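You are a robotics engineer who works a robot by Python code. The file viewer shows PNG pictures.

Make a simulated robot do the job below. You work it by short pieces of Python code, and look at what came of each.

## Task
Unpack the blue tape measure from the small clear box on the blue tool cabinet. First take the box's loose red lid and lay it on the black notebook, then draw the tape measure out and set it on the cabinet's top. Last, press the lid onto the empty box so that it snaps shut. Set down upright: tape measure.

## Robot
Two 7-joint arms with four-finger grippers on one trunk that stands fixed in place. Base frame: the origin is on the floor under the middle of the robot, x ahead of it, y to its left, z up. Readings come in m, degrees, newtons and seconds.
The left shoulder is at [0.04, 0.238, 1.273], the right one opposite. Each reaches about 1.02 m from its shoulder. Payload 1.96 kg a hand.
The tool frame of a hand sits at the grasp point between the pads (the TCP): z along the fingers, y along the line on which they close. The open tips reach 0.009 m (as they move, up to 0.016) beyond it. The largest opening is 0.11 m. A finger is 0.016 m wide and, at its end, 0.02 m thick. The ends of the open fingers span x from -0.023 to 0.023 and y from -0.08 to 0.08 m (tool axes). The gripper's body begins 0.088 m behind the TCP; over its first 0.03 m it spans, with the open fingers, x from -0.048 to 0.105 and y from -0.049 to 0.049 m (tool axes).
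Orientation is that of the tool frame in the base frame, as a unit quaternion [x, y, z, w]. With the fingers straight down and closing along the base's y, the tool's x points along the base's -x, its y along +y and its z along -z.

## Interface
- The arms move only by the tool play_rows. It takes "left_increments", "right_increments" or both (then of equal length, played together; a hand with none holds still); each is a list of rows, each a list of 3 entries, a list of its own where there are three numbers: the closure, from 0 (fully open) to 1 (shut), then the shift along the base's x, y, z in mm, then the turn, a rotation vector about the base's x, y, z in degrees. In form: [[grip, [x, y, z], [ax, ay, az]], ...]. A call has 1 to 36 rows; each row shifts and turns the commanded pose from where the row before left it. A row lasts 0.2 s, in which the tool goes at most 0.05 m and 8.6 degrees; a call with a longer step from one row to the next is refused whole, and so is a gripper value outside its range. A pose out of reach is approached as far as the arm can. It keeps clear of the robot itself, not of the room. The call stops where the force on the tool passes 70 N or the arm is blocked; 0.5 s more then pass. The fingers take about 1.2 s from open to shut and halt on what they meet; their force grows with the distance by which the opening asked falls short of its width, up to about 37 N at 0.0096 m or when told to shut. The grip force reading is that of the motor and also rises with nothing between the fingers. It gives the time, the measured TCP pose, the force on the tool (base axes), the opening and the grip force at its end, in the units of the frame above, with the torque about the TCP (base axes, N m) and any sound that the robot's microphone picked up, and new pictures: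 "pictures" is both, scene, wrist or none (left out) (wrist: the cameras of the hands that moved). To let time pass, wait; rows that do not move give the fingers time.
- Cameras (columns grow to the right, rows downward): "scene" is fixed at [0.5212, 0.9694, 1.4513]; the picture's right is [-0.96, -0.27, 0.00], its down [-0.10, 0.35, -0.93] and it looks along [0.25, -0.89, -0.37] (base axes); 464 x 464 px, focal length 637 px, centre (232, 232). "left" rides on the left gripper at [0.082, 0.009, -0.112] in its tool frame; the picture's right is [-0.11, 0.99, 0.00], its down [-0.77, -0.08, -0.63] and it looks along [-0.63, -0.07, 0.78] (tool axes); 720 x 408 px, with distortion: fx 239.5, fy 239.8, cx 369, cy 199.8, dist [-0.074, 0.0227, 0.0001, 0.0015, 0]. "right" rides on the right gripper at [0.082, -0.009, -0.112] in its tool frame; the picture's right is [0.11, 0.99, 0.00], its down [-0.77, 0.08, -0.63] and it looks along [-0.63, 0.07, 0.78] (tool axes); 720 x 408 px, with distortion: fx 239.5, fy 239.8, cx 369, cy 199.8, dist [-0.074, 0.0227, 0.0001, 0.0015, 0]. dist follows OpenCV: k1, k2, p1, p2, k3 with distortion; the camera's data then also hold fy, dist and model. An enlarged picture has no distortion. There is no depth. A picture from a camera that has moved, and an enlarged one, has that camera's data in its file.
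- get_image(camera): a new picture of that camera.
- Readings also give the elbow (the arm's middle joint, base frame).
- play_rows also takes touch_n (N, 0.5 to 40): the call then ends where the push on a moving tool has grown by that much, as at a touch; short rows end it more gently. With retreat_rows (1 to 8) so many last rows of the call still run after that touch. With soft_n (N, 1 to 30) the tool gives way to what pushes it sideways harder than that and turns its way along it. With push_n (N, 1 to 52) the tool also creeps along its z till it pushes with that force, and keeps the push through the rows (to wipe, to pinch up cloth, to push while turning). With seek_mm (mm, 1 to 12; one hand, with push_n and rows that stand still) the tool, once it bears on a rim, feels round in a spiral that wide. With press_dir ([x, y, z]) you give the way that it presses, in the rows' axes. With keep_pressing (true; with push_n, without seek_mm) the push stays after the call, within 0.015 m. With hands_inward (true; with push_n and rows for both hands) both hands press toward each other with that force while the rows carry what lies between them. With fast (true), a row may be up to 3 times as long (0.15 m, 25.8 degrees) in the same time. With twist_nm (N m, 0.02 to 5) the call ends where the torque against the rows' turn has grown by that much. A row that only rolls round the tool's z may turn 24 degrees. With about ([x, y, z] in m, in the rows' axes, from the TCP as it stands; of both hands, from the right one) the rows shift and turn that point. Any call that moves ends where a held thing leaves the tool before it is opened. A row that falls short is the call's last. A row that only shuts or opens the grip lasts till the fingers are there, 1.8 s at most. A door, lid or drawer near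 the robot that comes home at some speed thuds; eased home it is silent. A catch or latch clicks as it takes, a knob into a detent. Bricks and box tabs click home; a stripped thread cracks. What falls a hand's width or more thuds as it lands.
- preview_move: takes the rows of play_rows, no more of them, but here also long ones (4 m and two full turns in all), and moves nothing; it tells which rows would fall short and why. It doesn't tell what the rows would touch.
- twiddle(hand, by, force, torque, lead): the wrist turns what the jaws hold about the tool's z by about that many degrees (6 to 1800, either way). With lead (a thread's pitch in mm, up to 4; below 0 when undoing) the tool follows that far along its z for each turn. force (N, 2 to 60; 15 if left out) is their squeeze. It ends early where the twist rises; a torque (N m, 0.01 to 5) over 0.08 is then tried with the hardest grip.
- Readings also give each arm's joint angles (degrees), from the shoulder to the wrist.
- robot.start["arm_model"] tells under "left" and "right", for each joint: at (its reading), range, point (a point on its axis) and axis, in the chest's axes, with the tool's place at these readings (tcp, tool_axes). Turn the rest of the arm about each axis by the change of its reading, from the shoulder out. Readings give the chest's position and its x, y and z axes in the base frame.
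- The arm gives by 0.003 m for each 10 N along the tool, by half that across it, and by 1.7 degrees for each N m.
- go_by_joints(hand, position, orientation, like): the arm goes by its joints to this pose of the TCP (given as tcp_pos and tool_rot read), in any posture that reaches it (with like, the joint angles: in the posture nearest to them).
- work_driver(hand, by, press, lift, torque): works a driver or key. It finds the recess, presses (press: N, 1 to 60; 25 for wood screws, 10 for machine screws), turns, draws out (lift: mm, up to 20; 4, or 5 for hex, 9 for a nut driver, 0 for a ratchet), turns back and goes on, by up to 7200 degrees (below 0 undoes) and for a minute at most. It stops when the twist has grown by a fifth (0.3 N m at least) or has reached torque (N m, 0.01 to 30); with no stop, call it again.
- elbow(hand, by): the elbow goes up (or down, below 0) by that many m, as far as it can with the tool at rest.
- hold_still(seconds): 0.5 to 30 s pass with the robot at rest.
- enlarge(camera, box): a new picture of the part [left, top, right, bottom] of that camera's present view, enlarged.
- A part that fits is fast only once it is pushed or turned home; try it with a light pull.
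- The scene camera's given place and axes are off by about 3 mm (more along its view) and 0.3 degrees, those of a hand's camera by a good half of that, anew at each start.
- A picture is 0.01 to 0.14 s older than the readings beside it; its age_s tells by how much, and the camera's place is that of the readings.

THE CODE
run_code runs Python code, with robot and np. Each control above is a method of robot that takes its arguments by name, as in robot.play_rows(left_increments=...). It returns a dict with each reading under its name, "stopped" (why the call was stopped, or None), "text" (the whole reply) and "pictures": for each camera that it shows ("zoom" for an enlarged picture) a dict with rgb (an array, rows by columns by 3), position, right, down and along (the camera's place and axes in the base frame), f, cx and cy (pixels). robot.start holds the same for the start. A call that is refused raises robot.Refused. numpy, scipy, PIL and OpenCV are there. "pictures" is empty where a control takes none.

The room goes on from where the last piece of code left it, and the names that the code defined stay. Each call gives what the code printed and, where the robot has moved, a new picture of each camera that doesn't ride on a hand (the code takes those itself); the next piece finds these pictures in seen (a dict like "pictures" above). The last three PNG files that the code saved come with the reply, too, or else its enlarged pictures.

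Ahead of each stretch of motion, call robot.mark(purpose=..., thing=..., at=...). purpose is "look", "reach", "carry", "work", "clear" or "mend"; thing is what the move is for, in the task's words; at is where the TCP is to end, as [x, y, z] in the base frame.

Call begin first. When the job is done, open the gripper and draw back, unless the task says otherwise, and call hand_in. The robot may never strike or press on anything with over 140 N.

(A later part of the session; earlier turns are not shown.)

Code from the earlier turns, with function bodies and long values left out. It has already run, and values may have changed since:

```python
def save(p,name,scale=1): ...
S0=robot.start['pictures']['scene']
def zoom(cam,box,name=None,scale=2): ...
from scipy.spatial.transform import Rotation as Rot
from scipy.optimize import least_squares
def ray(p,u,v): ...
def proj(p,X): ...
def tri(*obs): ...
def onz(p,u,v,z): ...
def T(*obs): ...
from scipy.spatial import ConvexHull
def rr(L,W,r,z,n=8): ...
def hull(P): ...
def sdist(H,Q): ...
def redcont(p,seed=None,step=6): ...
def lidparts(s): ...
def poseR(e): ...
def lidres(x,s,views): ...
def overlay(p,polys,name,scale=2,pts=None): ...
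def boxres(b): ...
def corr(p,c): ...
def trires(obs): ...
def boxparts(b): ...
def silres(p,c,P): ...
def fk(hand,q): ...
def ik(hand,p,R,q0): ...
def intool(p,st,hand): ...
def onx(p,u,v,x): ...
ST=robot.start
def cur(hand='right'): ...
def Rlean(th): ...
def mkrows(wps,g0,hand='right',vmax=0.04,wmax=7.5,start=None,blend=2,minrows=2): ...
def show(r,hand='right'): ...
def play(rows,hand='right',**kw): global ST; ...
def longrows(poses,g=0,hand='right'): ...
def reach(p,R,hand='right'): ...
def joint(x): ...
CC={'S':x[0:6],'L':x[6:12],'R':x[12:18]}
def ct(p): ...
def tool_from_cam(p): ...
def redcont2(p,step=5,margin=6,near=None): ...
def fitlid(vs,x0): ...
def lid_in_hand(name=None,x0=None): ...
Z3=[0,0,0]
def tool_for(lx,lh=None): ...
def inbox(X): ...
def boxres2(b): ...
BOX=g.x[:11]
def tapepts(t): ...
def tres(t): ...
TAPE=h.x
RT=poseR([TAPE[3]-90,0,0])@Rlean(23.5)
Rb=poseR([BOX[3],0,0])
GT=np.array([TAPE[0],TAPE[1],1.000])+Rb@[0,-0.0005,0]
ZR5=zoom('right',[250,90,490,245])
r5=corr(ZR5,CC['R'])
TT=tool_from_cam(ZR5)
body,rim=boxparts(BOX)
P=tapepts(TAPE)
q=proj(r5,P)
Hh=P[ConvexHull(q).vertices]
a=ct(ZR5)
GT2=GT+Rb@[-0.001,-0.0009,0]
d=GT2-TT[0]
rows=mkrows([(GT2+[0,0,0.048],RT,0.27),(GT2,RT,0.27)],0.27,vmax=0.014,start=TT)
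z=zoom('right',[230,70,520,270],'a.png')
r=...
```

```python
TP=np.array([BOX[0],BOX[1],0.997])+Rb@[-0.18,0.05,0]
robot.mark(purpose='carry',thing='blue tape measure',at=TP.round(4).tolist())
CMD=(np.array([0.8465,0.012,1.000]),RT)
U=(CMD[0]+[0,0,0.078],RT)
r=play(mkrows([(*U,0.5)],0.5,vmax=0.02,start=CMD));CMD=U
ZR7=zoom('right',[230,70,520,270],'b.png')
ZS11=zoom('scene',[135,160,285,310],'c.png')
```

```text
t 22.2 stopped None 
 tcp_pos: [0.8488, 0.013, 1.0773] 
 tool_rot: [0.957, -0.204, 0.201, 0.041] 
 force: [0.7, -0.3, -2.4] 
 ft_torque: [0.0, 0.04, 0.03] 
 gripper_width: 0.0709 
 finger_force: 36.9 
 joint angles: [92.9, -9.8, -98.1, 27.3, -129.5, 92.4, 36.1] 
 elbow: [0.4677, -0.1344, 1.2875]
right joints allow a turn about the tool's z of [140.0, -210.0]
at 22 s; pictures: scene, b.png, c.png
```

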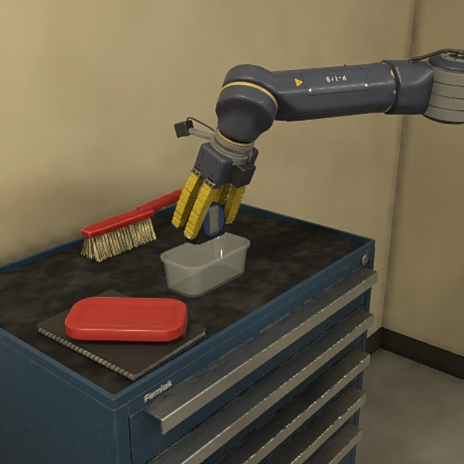

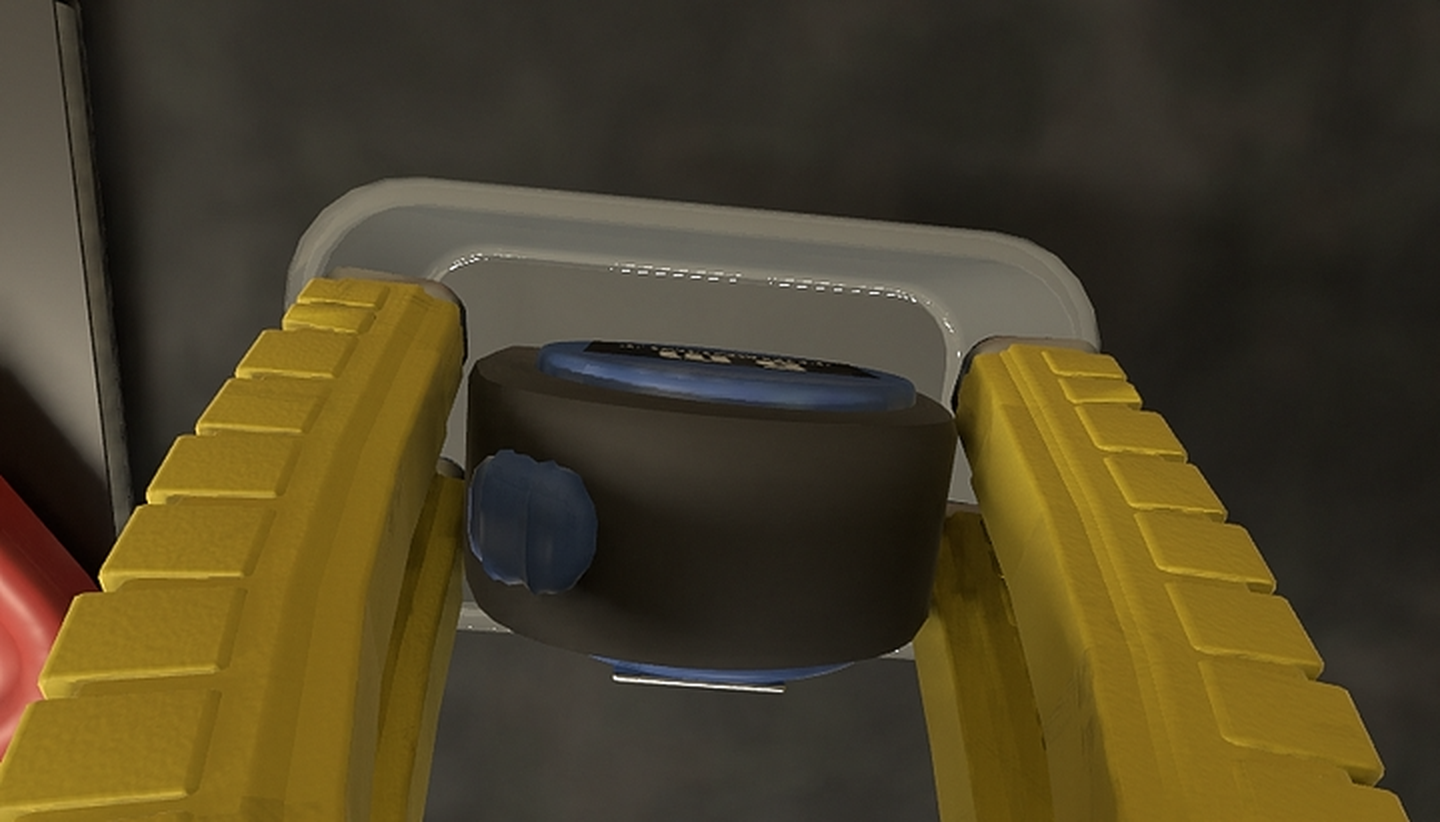

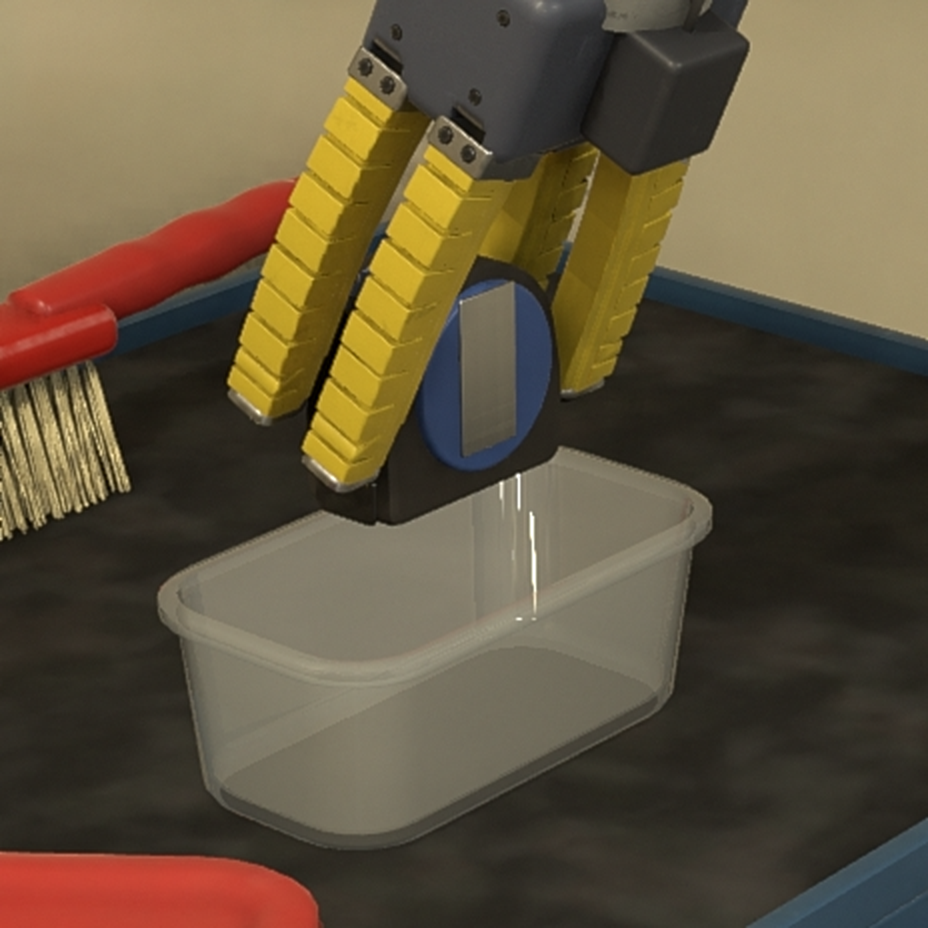

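```python
A=TP+Rb@[0.02,-0.005,0];A[2]=1.078
B=TP+[0,0,0.006]
rows=mkrows([(A,RT,0.5),(TP+[0,0,0.04],RT,0.5,0.028),(B,RT,0.5,0.018)],0.5,vmax=0.035,start=CMD)
r=play(rows)
if r['stopped'] is None:
    r=play([[0.5,[0,0,-1.6],Z3]]*8,touch_n=3)
z=zoom('right',[230,70,520,270],'b.png');print(tool_from_cam(z)[0])
print(proj(S0,TP))
u,v=proj(S0,TP)[0]
ZS12=zoom('scene',[int(u-55),int(v-65),int(u+55),int(v+45)],'c.png')
```

```text
t 24.2 stopped stopped in row 9 (right hand): the held thing left the tool; the commanded pose is now the measured one 
 tcp_pos: [0.7274, -0.1271, 1.0355] 
 tool_rot: [0.957, -0.205, 0.202, 0.042] 
 force: [0.4, 0.4, 0.1] 
 ft_torque: [0.01, 0.02, 0.05] 
 gripper_width: 0.0555 
 finger_force: 2.7 
 joint angles: [93.6, 22.7, -100.2, 86.5, -139.7, 97.0, 61.6] 
 elbow: [0.4615, -0.3792, 1.2935]
right joints allow a turn about the tool's z of [120.0, -250.0]
heard thud
stopped in row 9 (right hand) the held thing left the tool; the commanded pose is now the measured one
[ 0.72637504 -0.12799633  1.03615183]
[[287.40809085 237.8966398 ]]
at 24 s; pictures: scene, b.png, c.png
```

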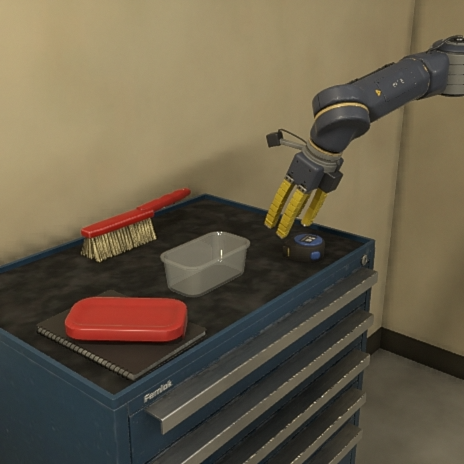

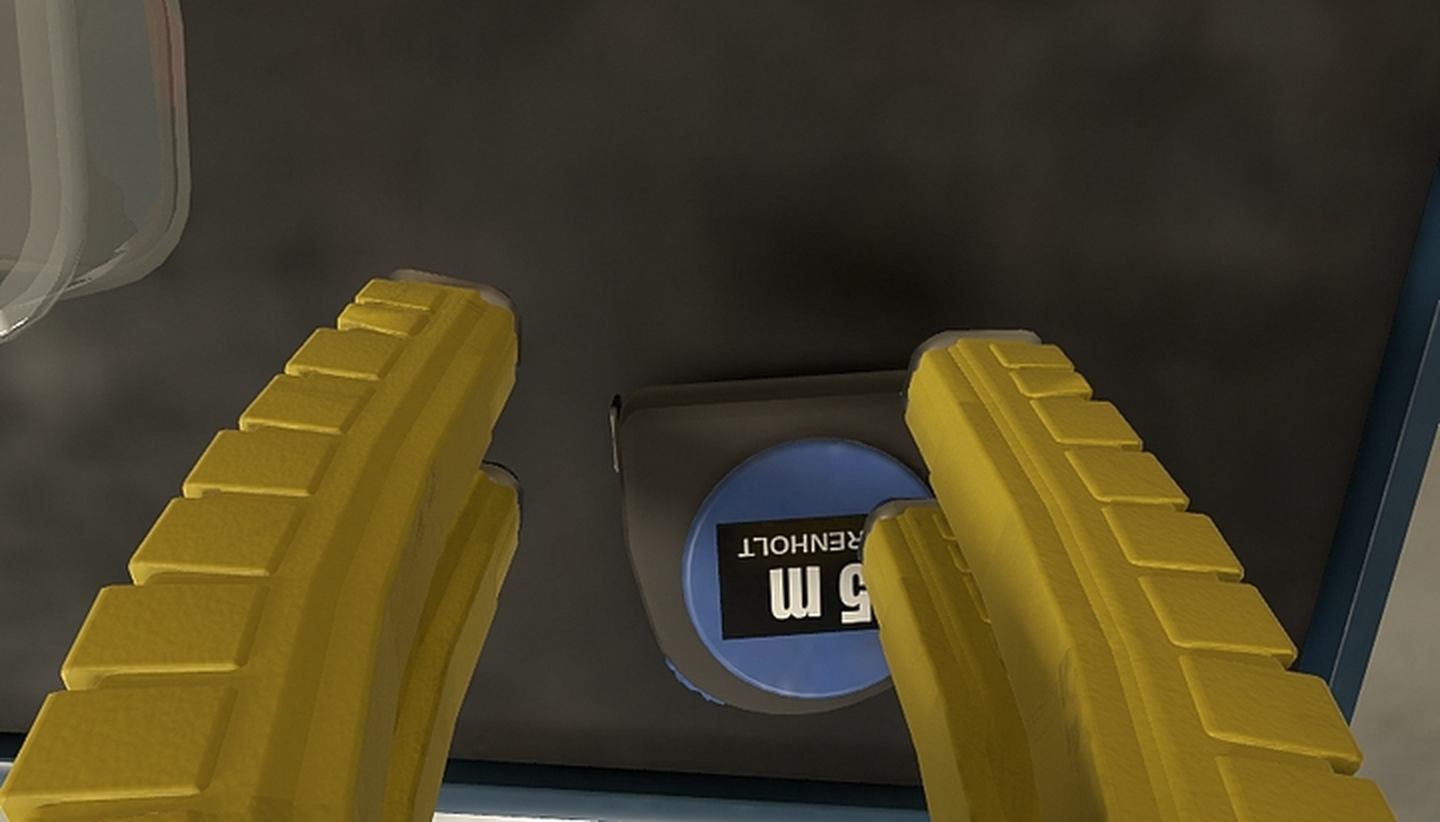

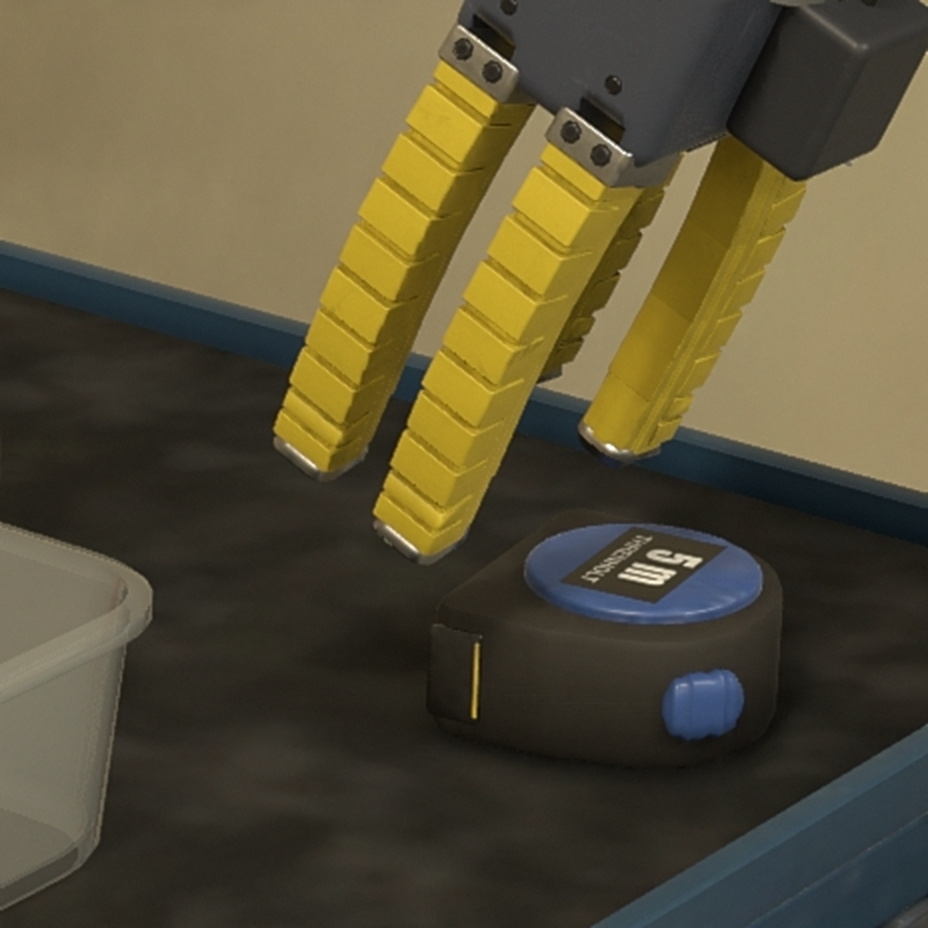

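```python
ZR8=zoom('right',[335,140,445,255],'a.png');r8=corr(ZR8,CC['R']);TT=tool_from_cam(ZR8)
ZS13=zoom('scene',[266,207,343,284],'b.png');s13=corr(ZS13,CC['S'])
ZS14=zoom('scene',[150,208,260,318]);s14=corr(ZS14,CC['S'])
body,rim=boxparts(BOX);overlay(s14,[rim[:32],body[:32]],'c.png')
```

```text
at 24 s; pictures: a.png, b.png, c.png
```

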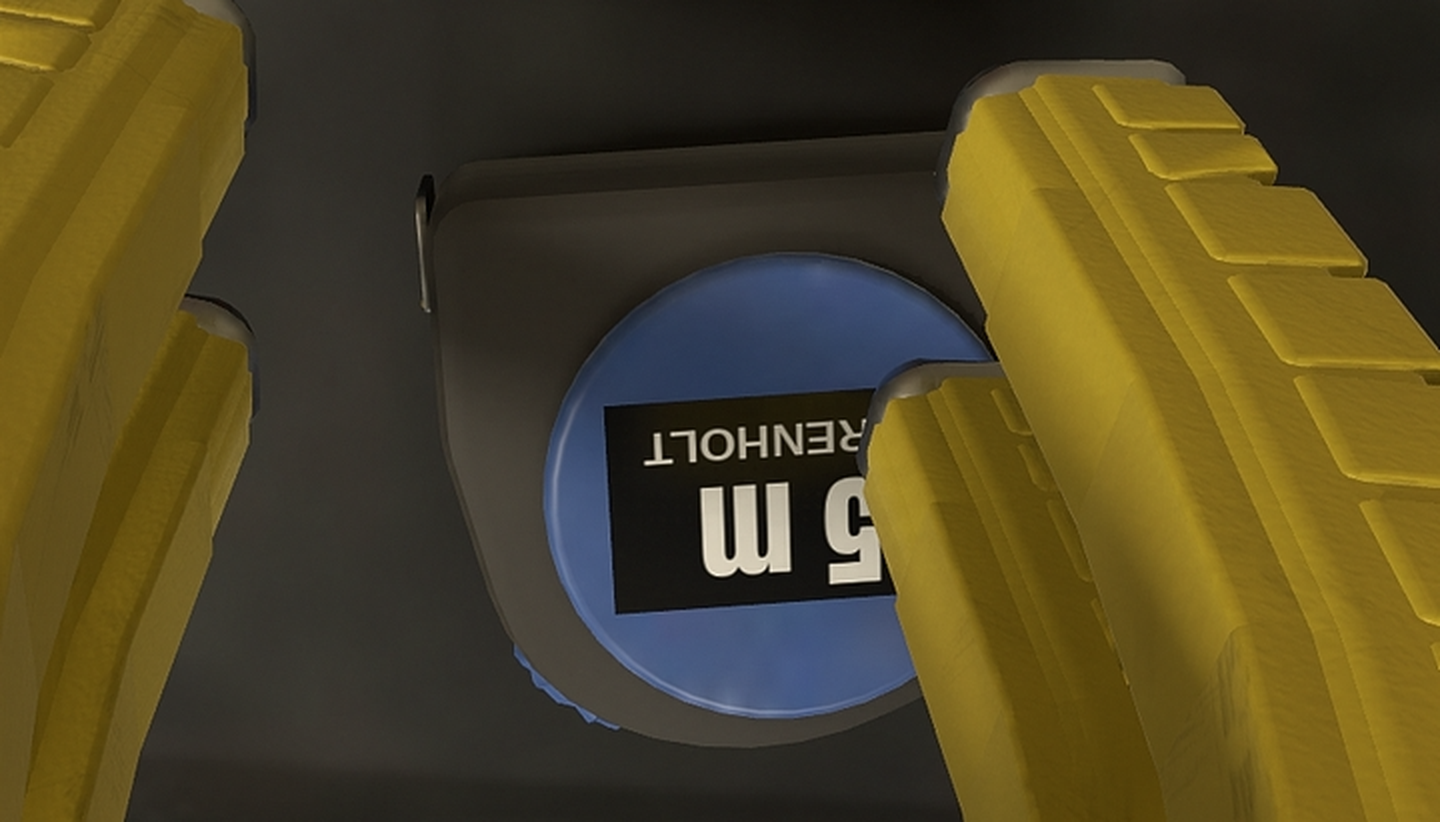

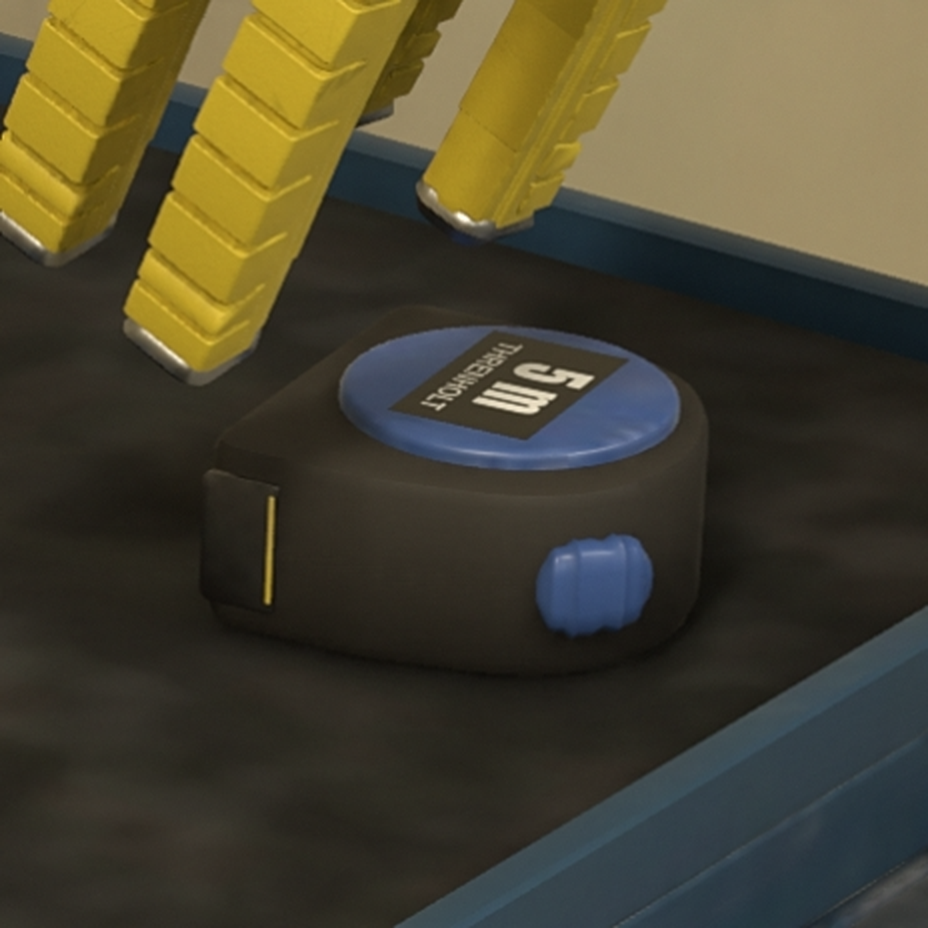

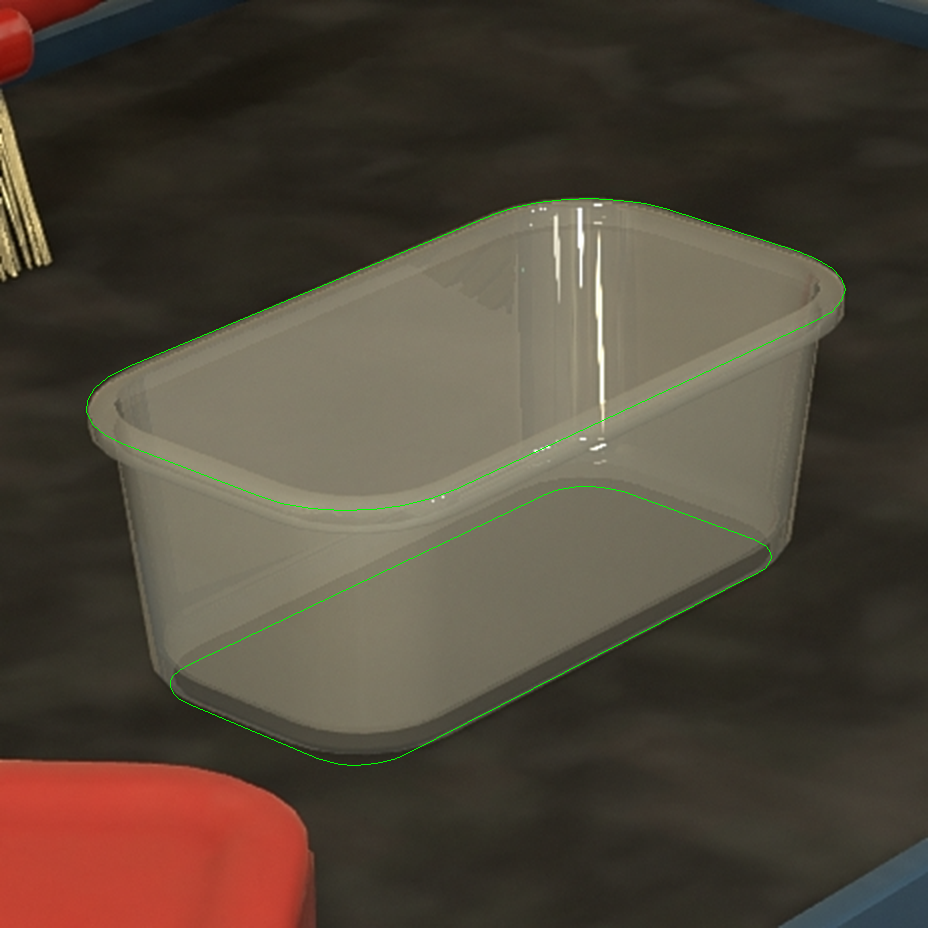

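```python
print(T((r8,604,407),(s13,386,409)),T((r8,616,615),(s13,527,440)),T((r8,425,310),(s13,276,487)))
zt=0.999
a1=onz(r8,604/2,407/2,zt);a2=onz(r8,872/2,388/2,zt);b1=onz(r8,616/2,615/2,zt);b2=onz(r8,893/2,595/2,zt)
print(np.degrees(np.arctan2(*(a1-a2)[1::-1])),np.degrees(np.arctan2(*(b1-b2)[1::-1])),np.degrees(np.arctan2(*(b1-a1)[1::-1])))
lab=np.array([onz(s13,u/2,v/2,zt) for u,v in((386,409),(527,440),(629,360),(493,331))]);print(lab,lab.mean(0))
yawT=np.degrees(np.arctan2(*(a1+b1-a2-b2)[1::-1]));Rt=poseR([yawT,0,0])
D=np.array([onz(r8,u/2,v/2,zt-0.001) for u,v in((543,490),(560,400),(630,315),(720,264),(810,251),(900,277),(980,345),(565,590),(620,666),(700,709),(780,719),(860,704),(910,680))])
c=least_squares(lambda c:np.hypot(*(D[:,:2]-c[:2]).T)-c[2],[.7,-.15,.025]).x;print('disc',c)
DC=np.array([c[0],c[1],0.96])
for u,v,z_ in((470,200,.9935),(930,172,.9935),(480,161,.965),(930,132,.965),(437,240,.9935),(440,350,.9935),(452,450,.9935),(480,550,.9935),(515,635,.9935),(640,733,.9935),(750,748,.9935),(850,728,.9935),(915,702,.9935),(417,205,.99)):
    print((Rt.T@(onz(r8,u/2,v/2,z_)-DC)).round(4))
print(inbox(DC))
print('back corner',(Rt.T@(onz(s13,415/2,307/2,.996)-DC)).round(4),'front corner',(Rt.T@(onz(s13,222/2,436/2,.996)-DC)).round(4))
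```

```text
(array([ 0.7102, -0.1265,  0.9975]), [0.0002, 0.0002]) (array([ 0.6871, -0.1204,  0.9975]), [0.0003, 0.0003]) (array([ 0.7244, -0.1111,  0.9889]), [0.0005, 0.0005])
75.37912601136837 75.18953636714562 165.02167034912
[[ 0.7094 -0.1232  0.999 ]
 [ 0.6864 -0.1172  0.999 ]
 [ 0.6766 -0.1543  0.999 ]
 [ 0.6992 -0.1601  0.999 ]] [ 0.6929 -0.1387  0.999 ]
disc [ 0.69478685 -0.1419942   0.02644056]
[ 0.0316 -0.0337  0.0335]
[-0.0171 -0.0333  0.0335]
[ 0.0308 -0.0343  0.005 ]
[-0.0241 -0.0342  0.005 ]
[ 0.0354 -0.0297  0.0335]
[ 0.0361 -0.0177  0.0335]
[ 0.0357 -0.0065  0.0335]
[0.0336 0.0053 0.0335]
[0.0305 0.0158 0.0335]
[0.017  0.0291 0.0335]
[0.0043 0.032  0.0335]
[-0.0074  0.0304  0.0335]
[-0.015   0.0278  0.0335]
[ 0.0374 -0.033   0.03  ]
[-0.2018  0.0737  0.0001]
back corner [-0.0262 -0.0271  0.036 ] front corner [ 0.0385 -0.0293  0.036 ]
at 24 s; pictures: none, as the robot has not moved
```

```python
def RM(th): return poseR([yawT-90,0,0])@Rlean(th)
GM=DC+Rt@[0.002,-0.005,0.0325]
PM=GM+[0,0,0.044]
ST_=cur();start=((TT[0]+ST_[0])/2,ST_[1])
rowsA=mkrows([(PM,RM(66),0.18)],0.5,start=start,wmax=7)
rowsB=mkrows([(GM,RM(66),0.18)],0.18,start=(PM,RM(66)),vmax=0.014)
sh=Rt@[0,-0.012,0]
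wpsC=[(GM+[0,0,0.008],RM(66),0.5,0.008),(GM+sh*0.35+[0,0,0.016],RM(36),0.5),(GM+sh*0.7+[0,0,0.014],RM(4),0.5),(GM+sh+[0,0,0.004],RM(-24),0.5)]
rowsC=mkrows(wpsC,0.5,start=(GM,RM(66)),wmax=7)
print(len(rowsA),len(rowsB),len(rowsC),[float(reach(*w)) for w in mkrows.poses])
print(robot.preview_move(right_increments=rowsA+rowsB+rowsC)['text'])
q=np.array(ST['right_joint angles'])
for p,R in [(PM,RM(45)),(PM,RM(66)),(GM,RM(66))]+[w[:2] for w in wpsC]:
    q,e=ik('right',p,R,q);print(q.round(0),round(e,2),fk('right',q)[2][[3,5]].round(3).tolist())
```

```text
9 6 16 [0.5178, 0.5166, 0.518, 0.5248, 0.5358, 0.5506, 0.5688, 0.5896, 0.6126, 0.6371, 0.6627, 0.689, 0.7154, 0.7418, 0.761, 0.7677]
right hand would fall short: row 8, 12 (row 8: joint 3, 5 at its end (1 is at the shoulder); short by 0.005 m and 5.0 degrees; another posture of the arm reaches the last pose)
[  96.   27. -111.  107. -164.   95.   77.] 0.0 [[0.447, -0.413, 1.308], [0.544, -0.1, 1.198]]
[ 114.    5. -147.  109. -164.   85.  119.] 19.08 [[0.454, -0.262, 1.432], [0.513, -0.073, 1.149]]
[ 110.    5. -147.  105. -164.   85.  119.] 26.25 [[0.466, -0.257, 1.396], [0.52, -0.067, 1.112]]
[ 110.    5. -147.  106. -164.   85.  119.] 24.99 [[0.464, -0.258, 1.403], [0.519, -0.068, 1.119]]
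[ 111.   17. -136.  101. -136.   65.   95.] 0.0 [[0.449, -0.348, 1.408], [0.575, -0.108, 1.193]]
[ 102.   20. -119.   76.  -99.   80.   43.] 0.0 [[0.459, -0.366, 1.347], [0.693, -0.139, 1.234]]
[  93.    8. -120.   37.  -87.  115.   -1.] 0.0 [[0.482, -0.276, 1.279], [0.801, -0.168, 1.205]]
at 24 s; pictures: scene
```

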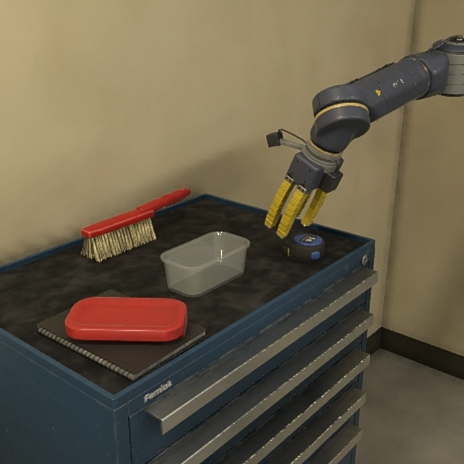

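```python
def planM(th,pre=4):
    t=np.radians(th)
    w=0.023*np.sin(t)+0.016*np.cos(t)+0.0045
    v=-0.034+0.016*np.sin(t)+0.023*np.cos(t)+0.004
    GM=DC+Rt@[0.002,v,w];PM=GM+[0,0,0.043]
    A=mkrows([(PM,RM(th-pre),0.18)],0.5,start=start,wmax=7)
    B=mkrows([(GM,RM(th),0.18)],0.18,start=(PM,RM(th-pre)),vmax=0.014)
    sh=Rt@[0,-0.005,0];Y=lambda a:poseR([a,0,0])
    W=[(GM+[0,0,0.008],RM(th-3),0.5,0.008),(GM+sh*0.35+[0,0,0.016],Y(-7)@RM(th-30),0.5),(GM+sh*0.7+[0,0,0.014],Y(-14)@RM(th-62),0.5),(GM+sh+[0,0,0.004],Y(-20)@RM(th-90),0.5)]
    C=mkrows(W,0.5,start=(GM,RM(th)),wmax=7)
    return GM,PM,A,B,C,W
for th in (50,53,56,59,62):
    GM,PM,A,B,C,W=planM(th)
    print(th,reach(*W[-1][:2]),robot.preview_move(right_increments=A+B+C)['text'],ik('right',GM,RM(th),np.array(ST['right_joint angles']))[0].round(0))
```

```text
50 0.7902 every row is in reach [ 104.   18. -133.  107. -164.   83.  102.]
53 0.7821 every row is in reach [ 109.   12. -142.  108. -164.   79.  114.]
56 0.774 right hand would fall short: row 13 (row 13: joint 3, 5 at its end (1 is at the shoulder); short by 0.004 m and 1.0 degrees; another posture of the arm reaches the last pose) [ 111.    8. -147.  108. -164.   78.  120.]
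59 0.7658 right hand would fall short: row 11, 13 (row 11: joint 3, 5 at its end (1 is at the shoulder); short by 0.012 m and 2.0 degrees; another posture of the arm reaches the last pose) [ 110.    7. -147.  107. -164.   80.  120.]
62 0.7576 right hand would fall short: row 10, 11, 12, 14 (row 10: joint 3, 5 at its end (1 is at the shoulder); short by 0.01 m and 1.0 degrees; another posture of the arm reaches the last pose) [ 110.    6. -147.  106. -164.   82.  119.]
at 24 s; pictures: scene
```

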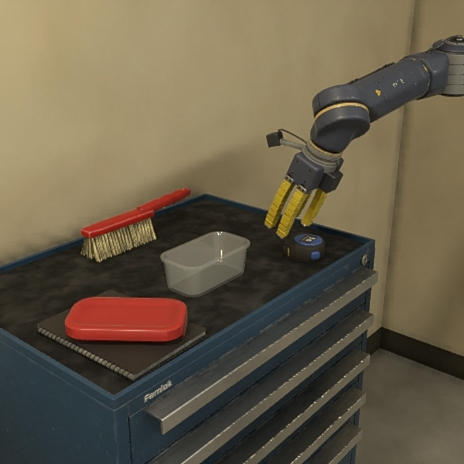

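```python
THM=52.5
GM,PM,A,B,C,W=planM(THM)
robot.mark(purpose='mend',thing='blue tape measure',at=GM.round(4).tolist())
r=play(A,pictures='wrist');save(r['pictures']['right'],'a.png',2)
ZR9=zoom('right',[270,150,470,330],'b.png');TT=tool_from_cam(ZR9);print(TT[0],PM)
ZS15=zoom('scene',[250,170,380,300],'c.png')
```

```text
t 25.6 stopped None 
 tcp_pos: [0.6988, -0.1412, 1.0357] 
 tool_rot: [0.904, -0.115, 0.409, 0.051] 
 force: [-1.0, 0.3, -0.6] 
 ft_torque: [0.0, 0.01, 0.01] 
 gripper_width: 0.0911 
 finger_force: 1.6 
 joint angles: [102.0, 24.4, -120.4, 108.4, -164.1, 90.0, 87.5] 
 elbow: [0.4516, -0.395, 1.3419]
right joints allow a turn about the tool's z of [80.0, -290.0]
[ 0.69888382 -0.14355495  1.03569692] [ 0.69849138 -0.14089951  1.03548731]
at 26 s; pictures: scene, a.png, b.png, c.png
```

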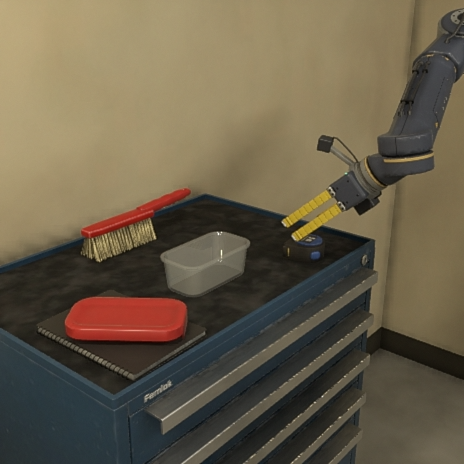

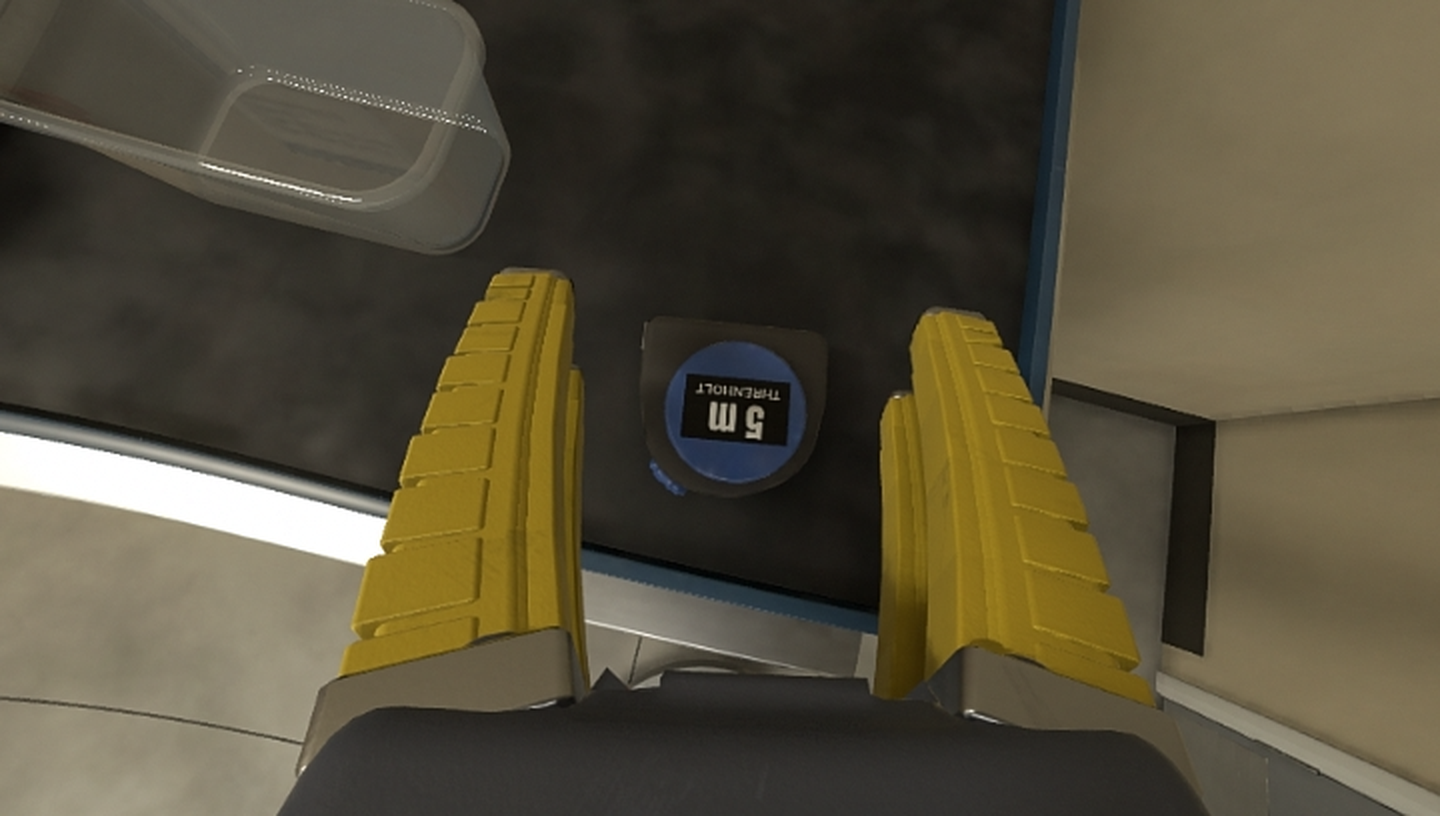

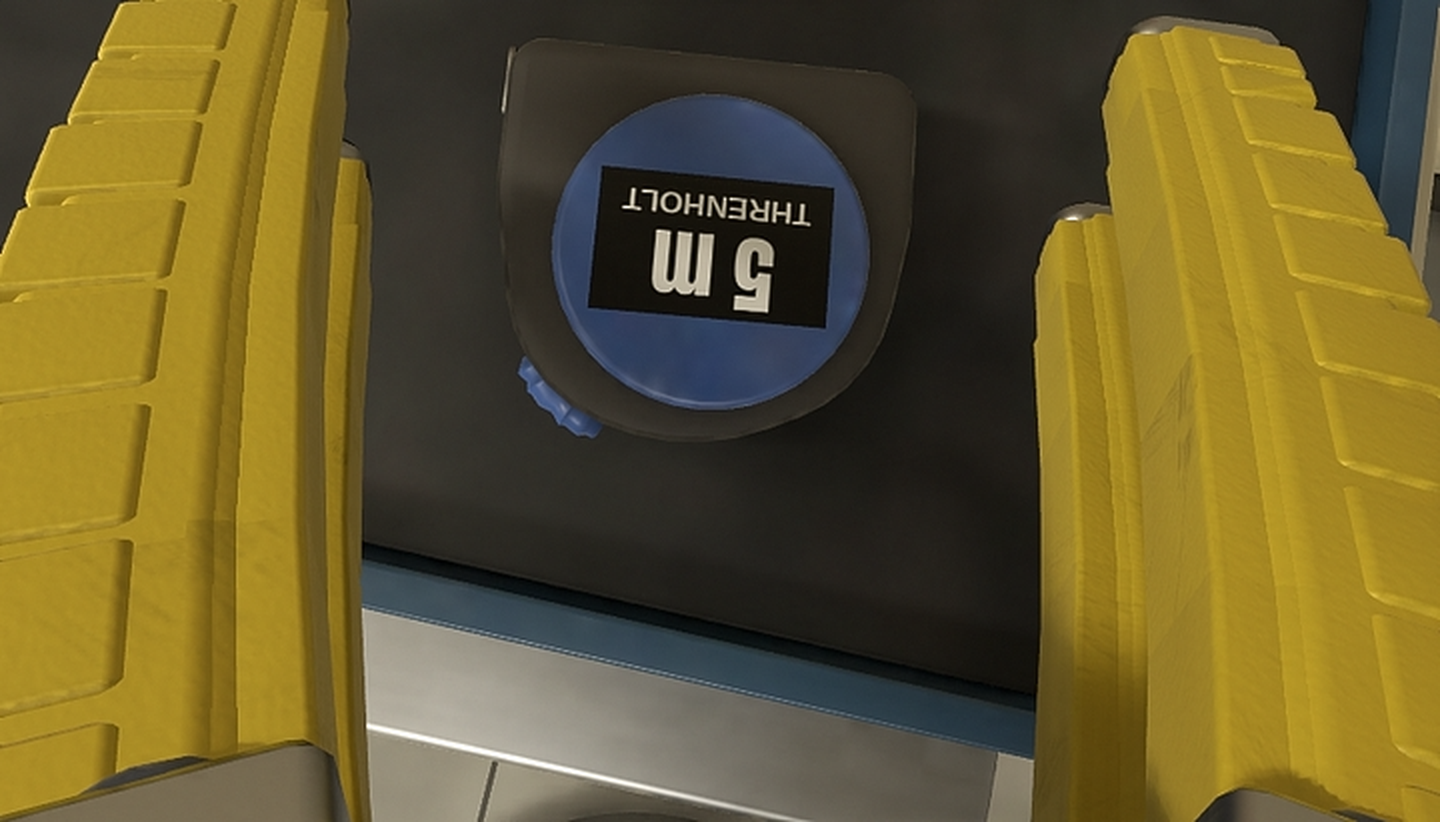

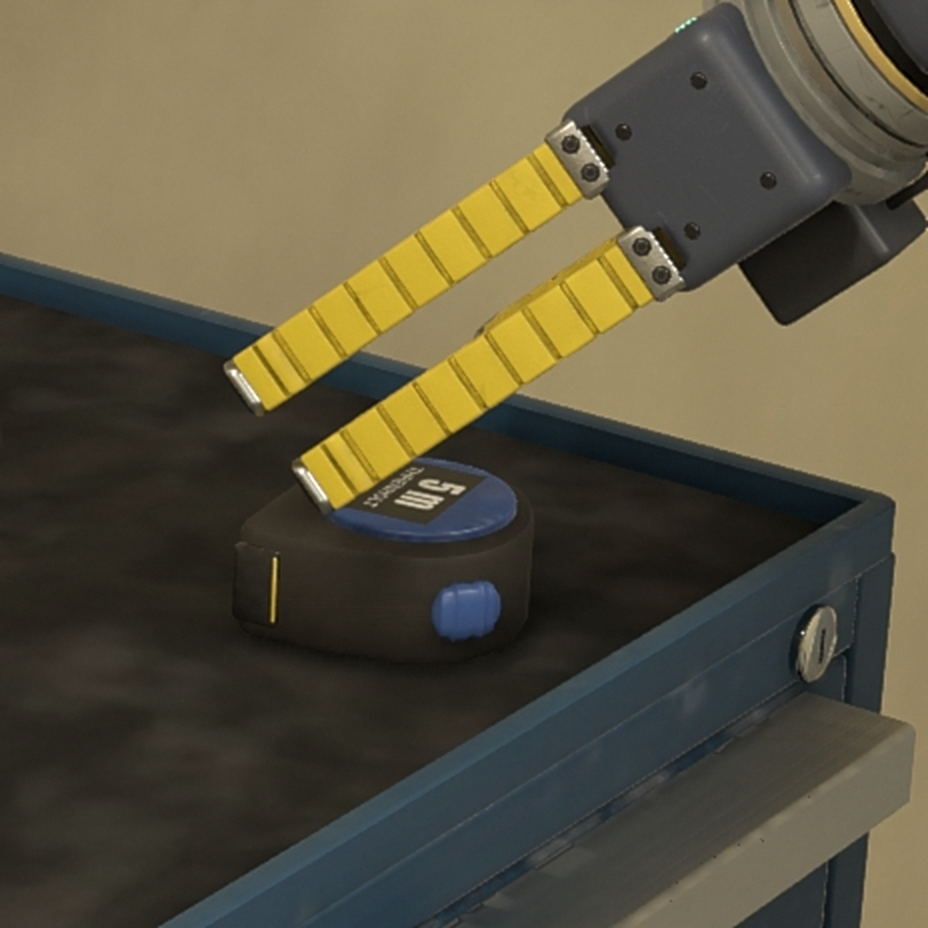

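```python
r9=corr(ZR9,CC['R'])
labpx=[(602,166),(588,307),(826,328),(835,188)]
for (u,v),(a_,b_) in zip(labpx,((386,409),(527,440),(629,360),(493,331))): print(T((r9,u,v),(s13,a_,b_)))
lab=np.array([onz(r9,u/2,v/2,.998) for u,v in labpx]);LC=lab.mean(0);print(LC,np.linalg.norm(lab-np.roll(lab,1,0),axis=1))
d=lab[0]+lab[1]-lab[2]-lab[3];print('yaw',np.degrees(np.arctan2(d[1],d[0])))
DC=np.array([LC[0],LC[1],0.96])
out=np.array([Rt.T@(onz(r9,u/2,v/2,.993)-DC) for u,v in((540,38),(885,72),(500,140),(499,200),(504,280),(917,110),(913,180),(903,265),(690,441))]);print(out.round(4))
uc=(out[2,0]+out[6,0])/2;vb=out[:2,1].mean()
GM=DC+Rt@[uc,vb+0.0295,0.0325];print(GM)
B=mkrows([(GM+[0,0,0.028],RM(THM-2.5),0.22),(GM,RM(THM),0.24)],0.18,start=TT,vmax=0.012)
t=robot.preview_move(right_increments=B)['text'];print(t)
if t.startswith('every'):
    r=play(B)
    ZR10=zoom('right',[250,120,490,320],'b.png');TT=tool_from_cam(ZR10);print(TT[0],GM)
    ZS16=zoom('scene',[260,190,370,300],'c.png')
```

```text
(array([ 0.7105, -0.1276,  0.9972]), [0.0003, 0.0003])
(array([ 0.6876, -0.1216,  0.9972]), [0.0005, 0.0005])
(array([ 0.6776, -0.1595,  0.9969]), [0.0003, 0.0003])
(array([ 0.7004, -0.1657,  0.9968]), [0.0003, 0.0003])
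[ 0.694275 -0.14345   0.998   ] [0.03912608 0.02350532 0.03915201 0.02360191]
yaw 74.96956947656682
[[ 0.0325 -0.0345  0.033 ]
 [-0.0282 -0.0344  0.033 ]
 [ 0.0373 -0.0159  0.033 ]
 [ 0.0363 -0.0055  0.033 ]
 [ 0.0341  0.0079  0.033 ]
 [-0.0342 -0.028   0.033 ]
 [-0.0342 -0.0154  0.033 ]
 [-0.033  -0.0003  0.033 ]
 [ 0.0011  0.0318  0.033 ]]
[ 0.69947788 -0.14318841  0.9925    ]
every row is in reach
t 27.4 stopped None 
 tcp_pos: [0.7003, -0.1416, 0.9929] 
 tool_rot: [0.89, -0.115, 0.437, 0.058] 
 force: [0.2, -0.1, -0.6] 
 ft_torque: [-0.01, 0.0, -0.05] 
 gripper_width: 0.0833 
 finger_force: 2.2 
 joint angles: [107.9, 13.7, -139.8, 107.2, -163.6, 79.8, 110.6] 
 elbow: [0.4602, -0.3226, 1.3813]
right joints allow a turn about the tool's z of [60.0, -290.0]
[ 0.69863789 -0.14297565  0.99269552] [ 0.69947788 -0.14318841  0.9925    ]
at 27 s; pictures: scene, b.png, c.png
```

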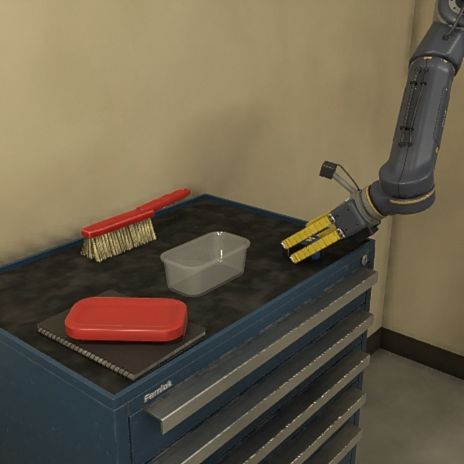

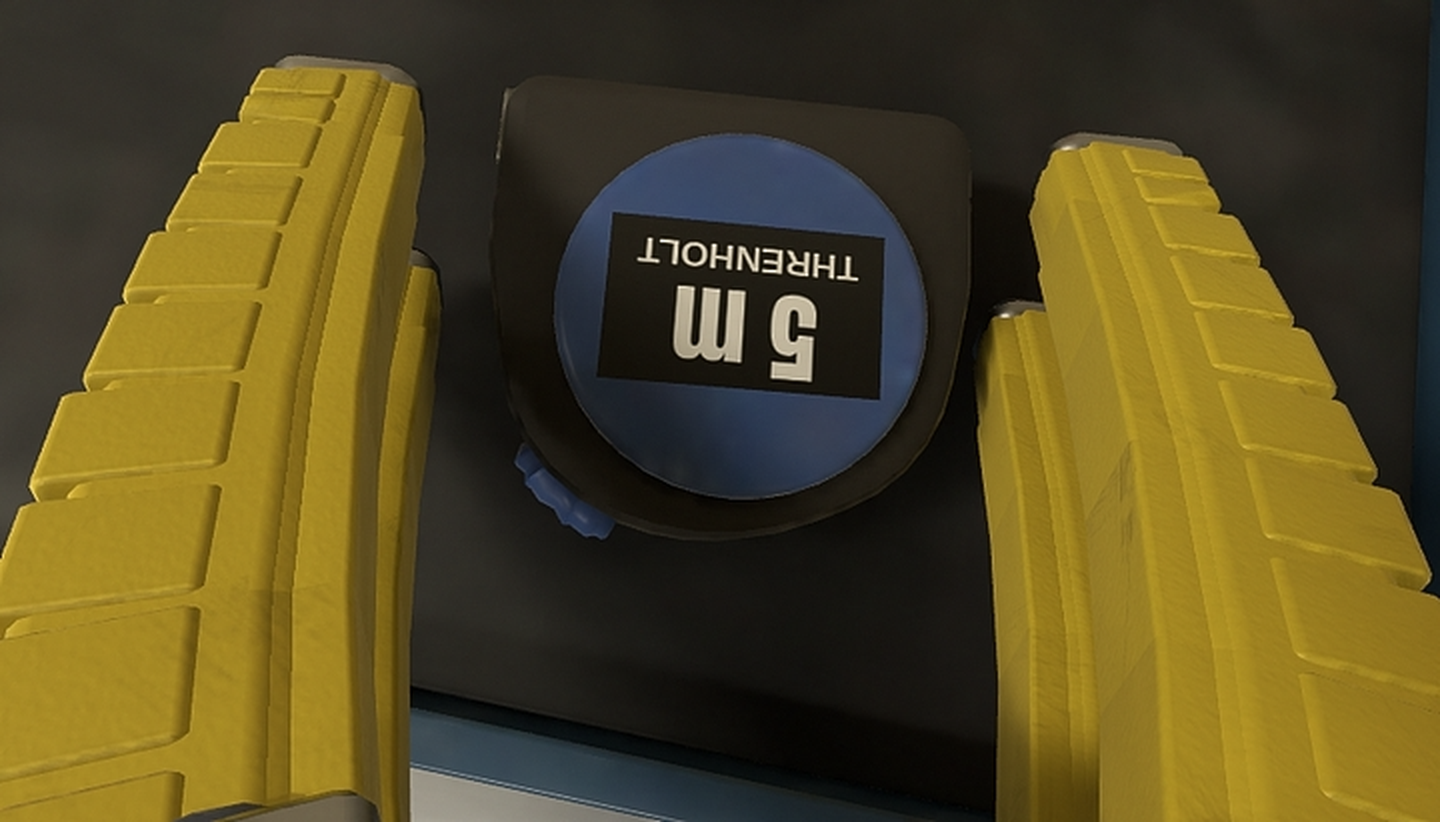

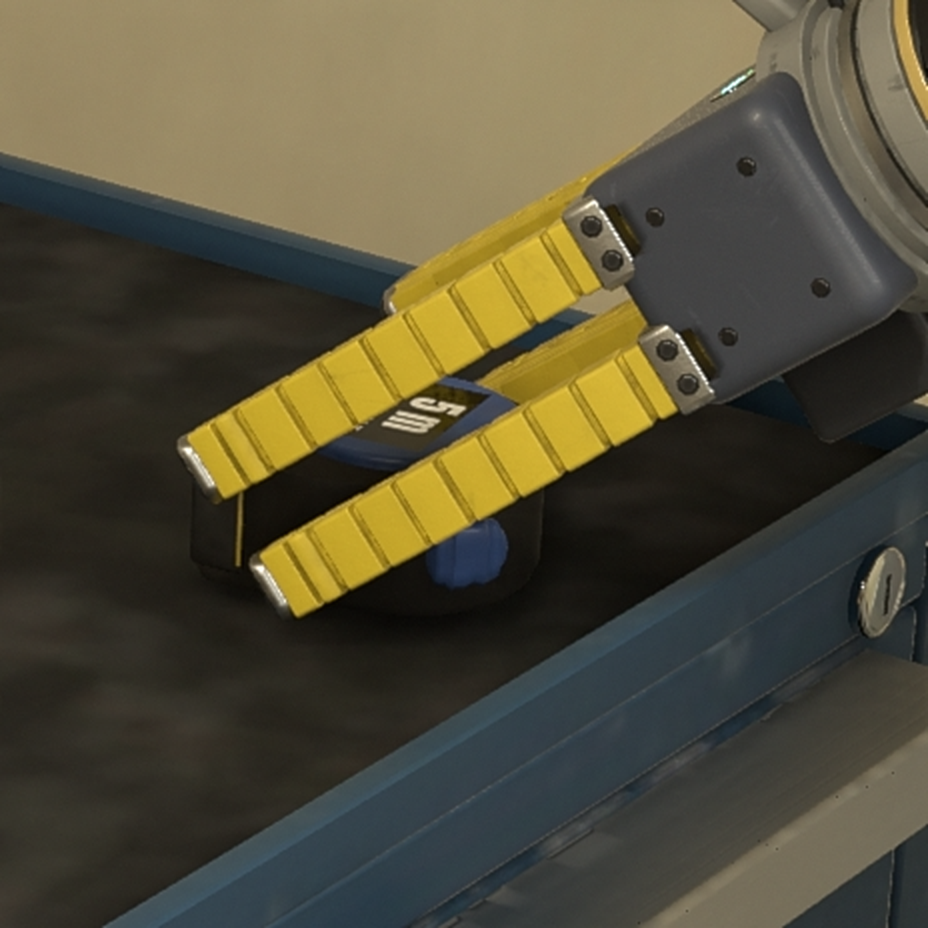

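```python
r=play([[0.36,Z3,Z3],[0.7,Z3,Z3],[0.7,Z3,Z3]])
ZR11=zoom('right',[250,120,490,320],'b.png');TT=tool_from_cam(ZR11);print(TT[0],GM)
ZS16=zoom('scene',[260,190,370,300],'c.png')
```

```text
t 28.8 stopped None 
 tcp_pos: [0.6993, -0.1402, 0.9943] 
 tool_rot: [0.891, -0.115, 0.436, 0.058] 
 force: [-1.3, 1.1, 3.1] 
 ft_torque: [0.02, 0.08, 0.0] 
 gripper_width: 0.0673 
 finger_force: 36.9 
 joint angles: [108.0, 13.8, -139.7, 107.3, -163.5, 79.8, 110.5] 
 elbow: [0.4613, -0.3245, 1.3842]
right joints allow a turn about the tool's z of [60.0, -290.0]
[ 0.69841156 -0.14244659  0.99346931] [ 0.69947788 -0.14318841  0.9925    ]
at 29 s; pictures: scene, b.png, c.png
```

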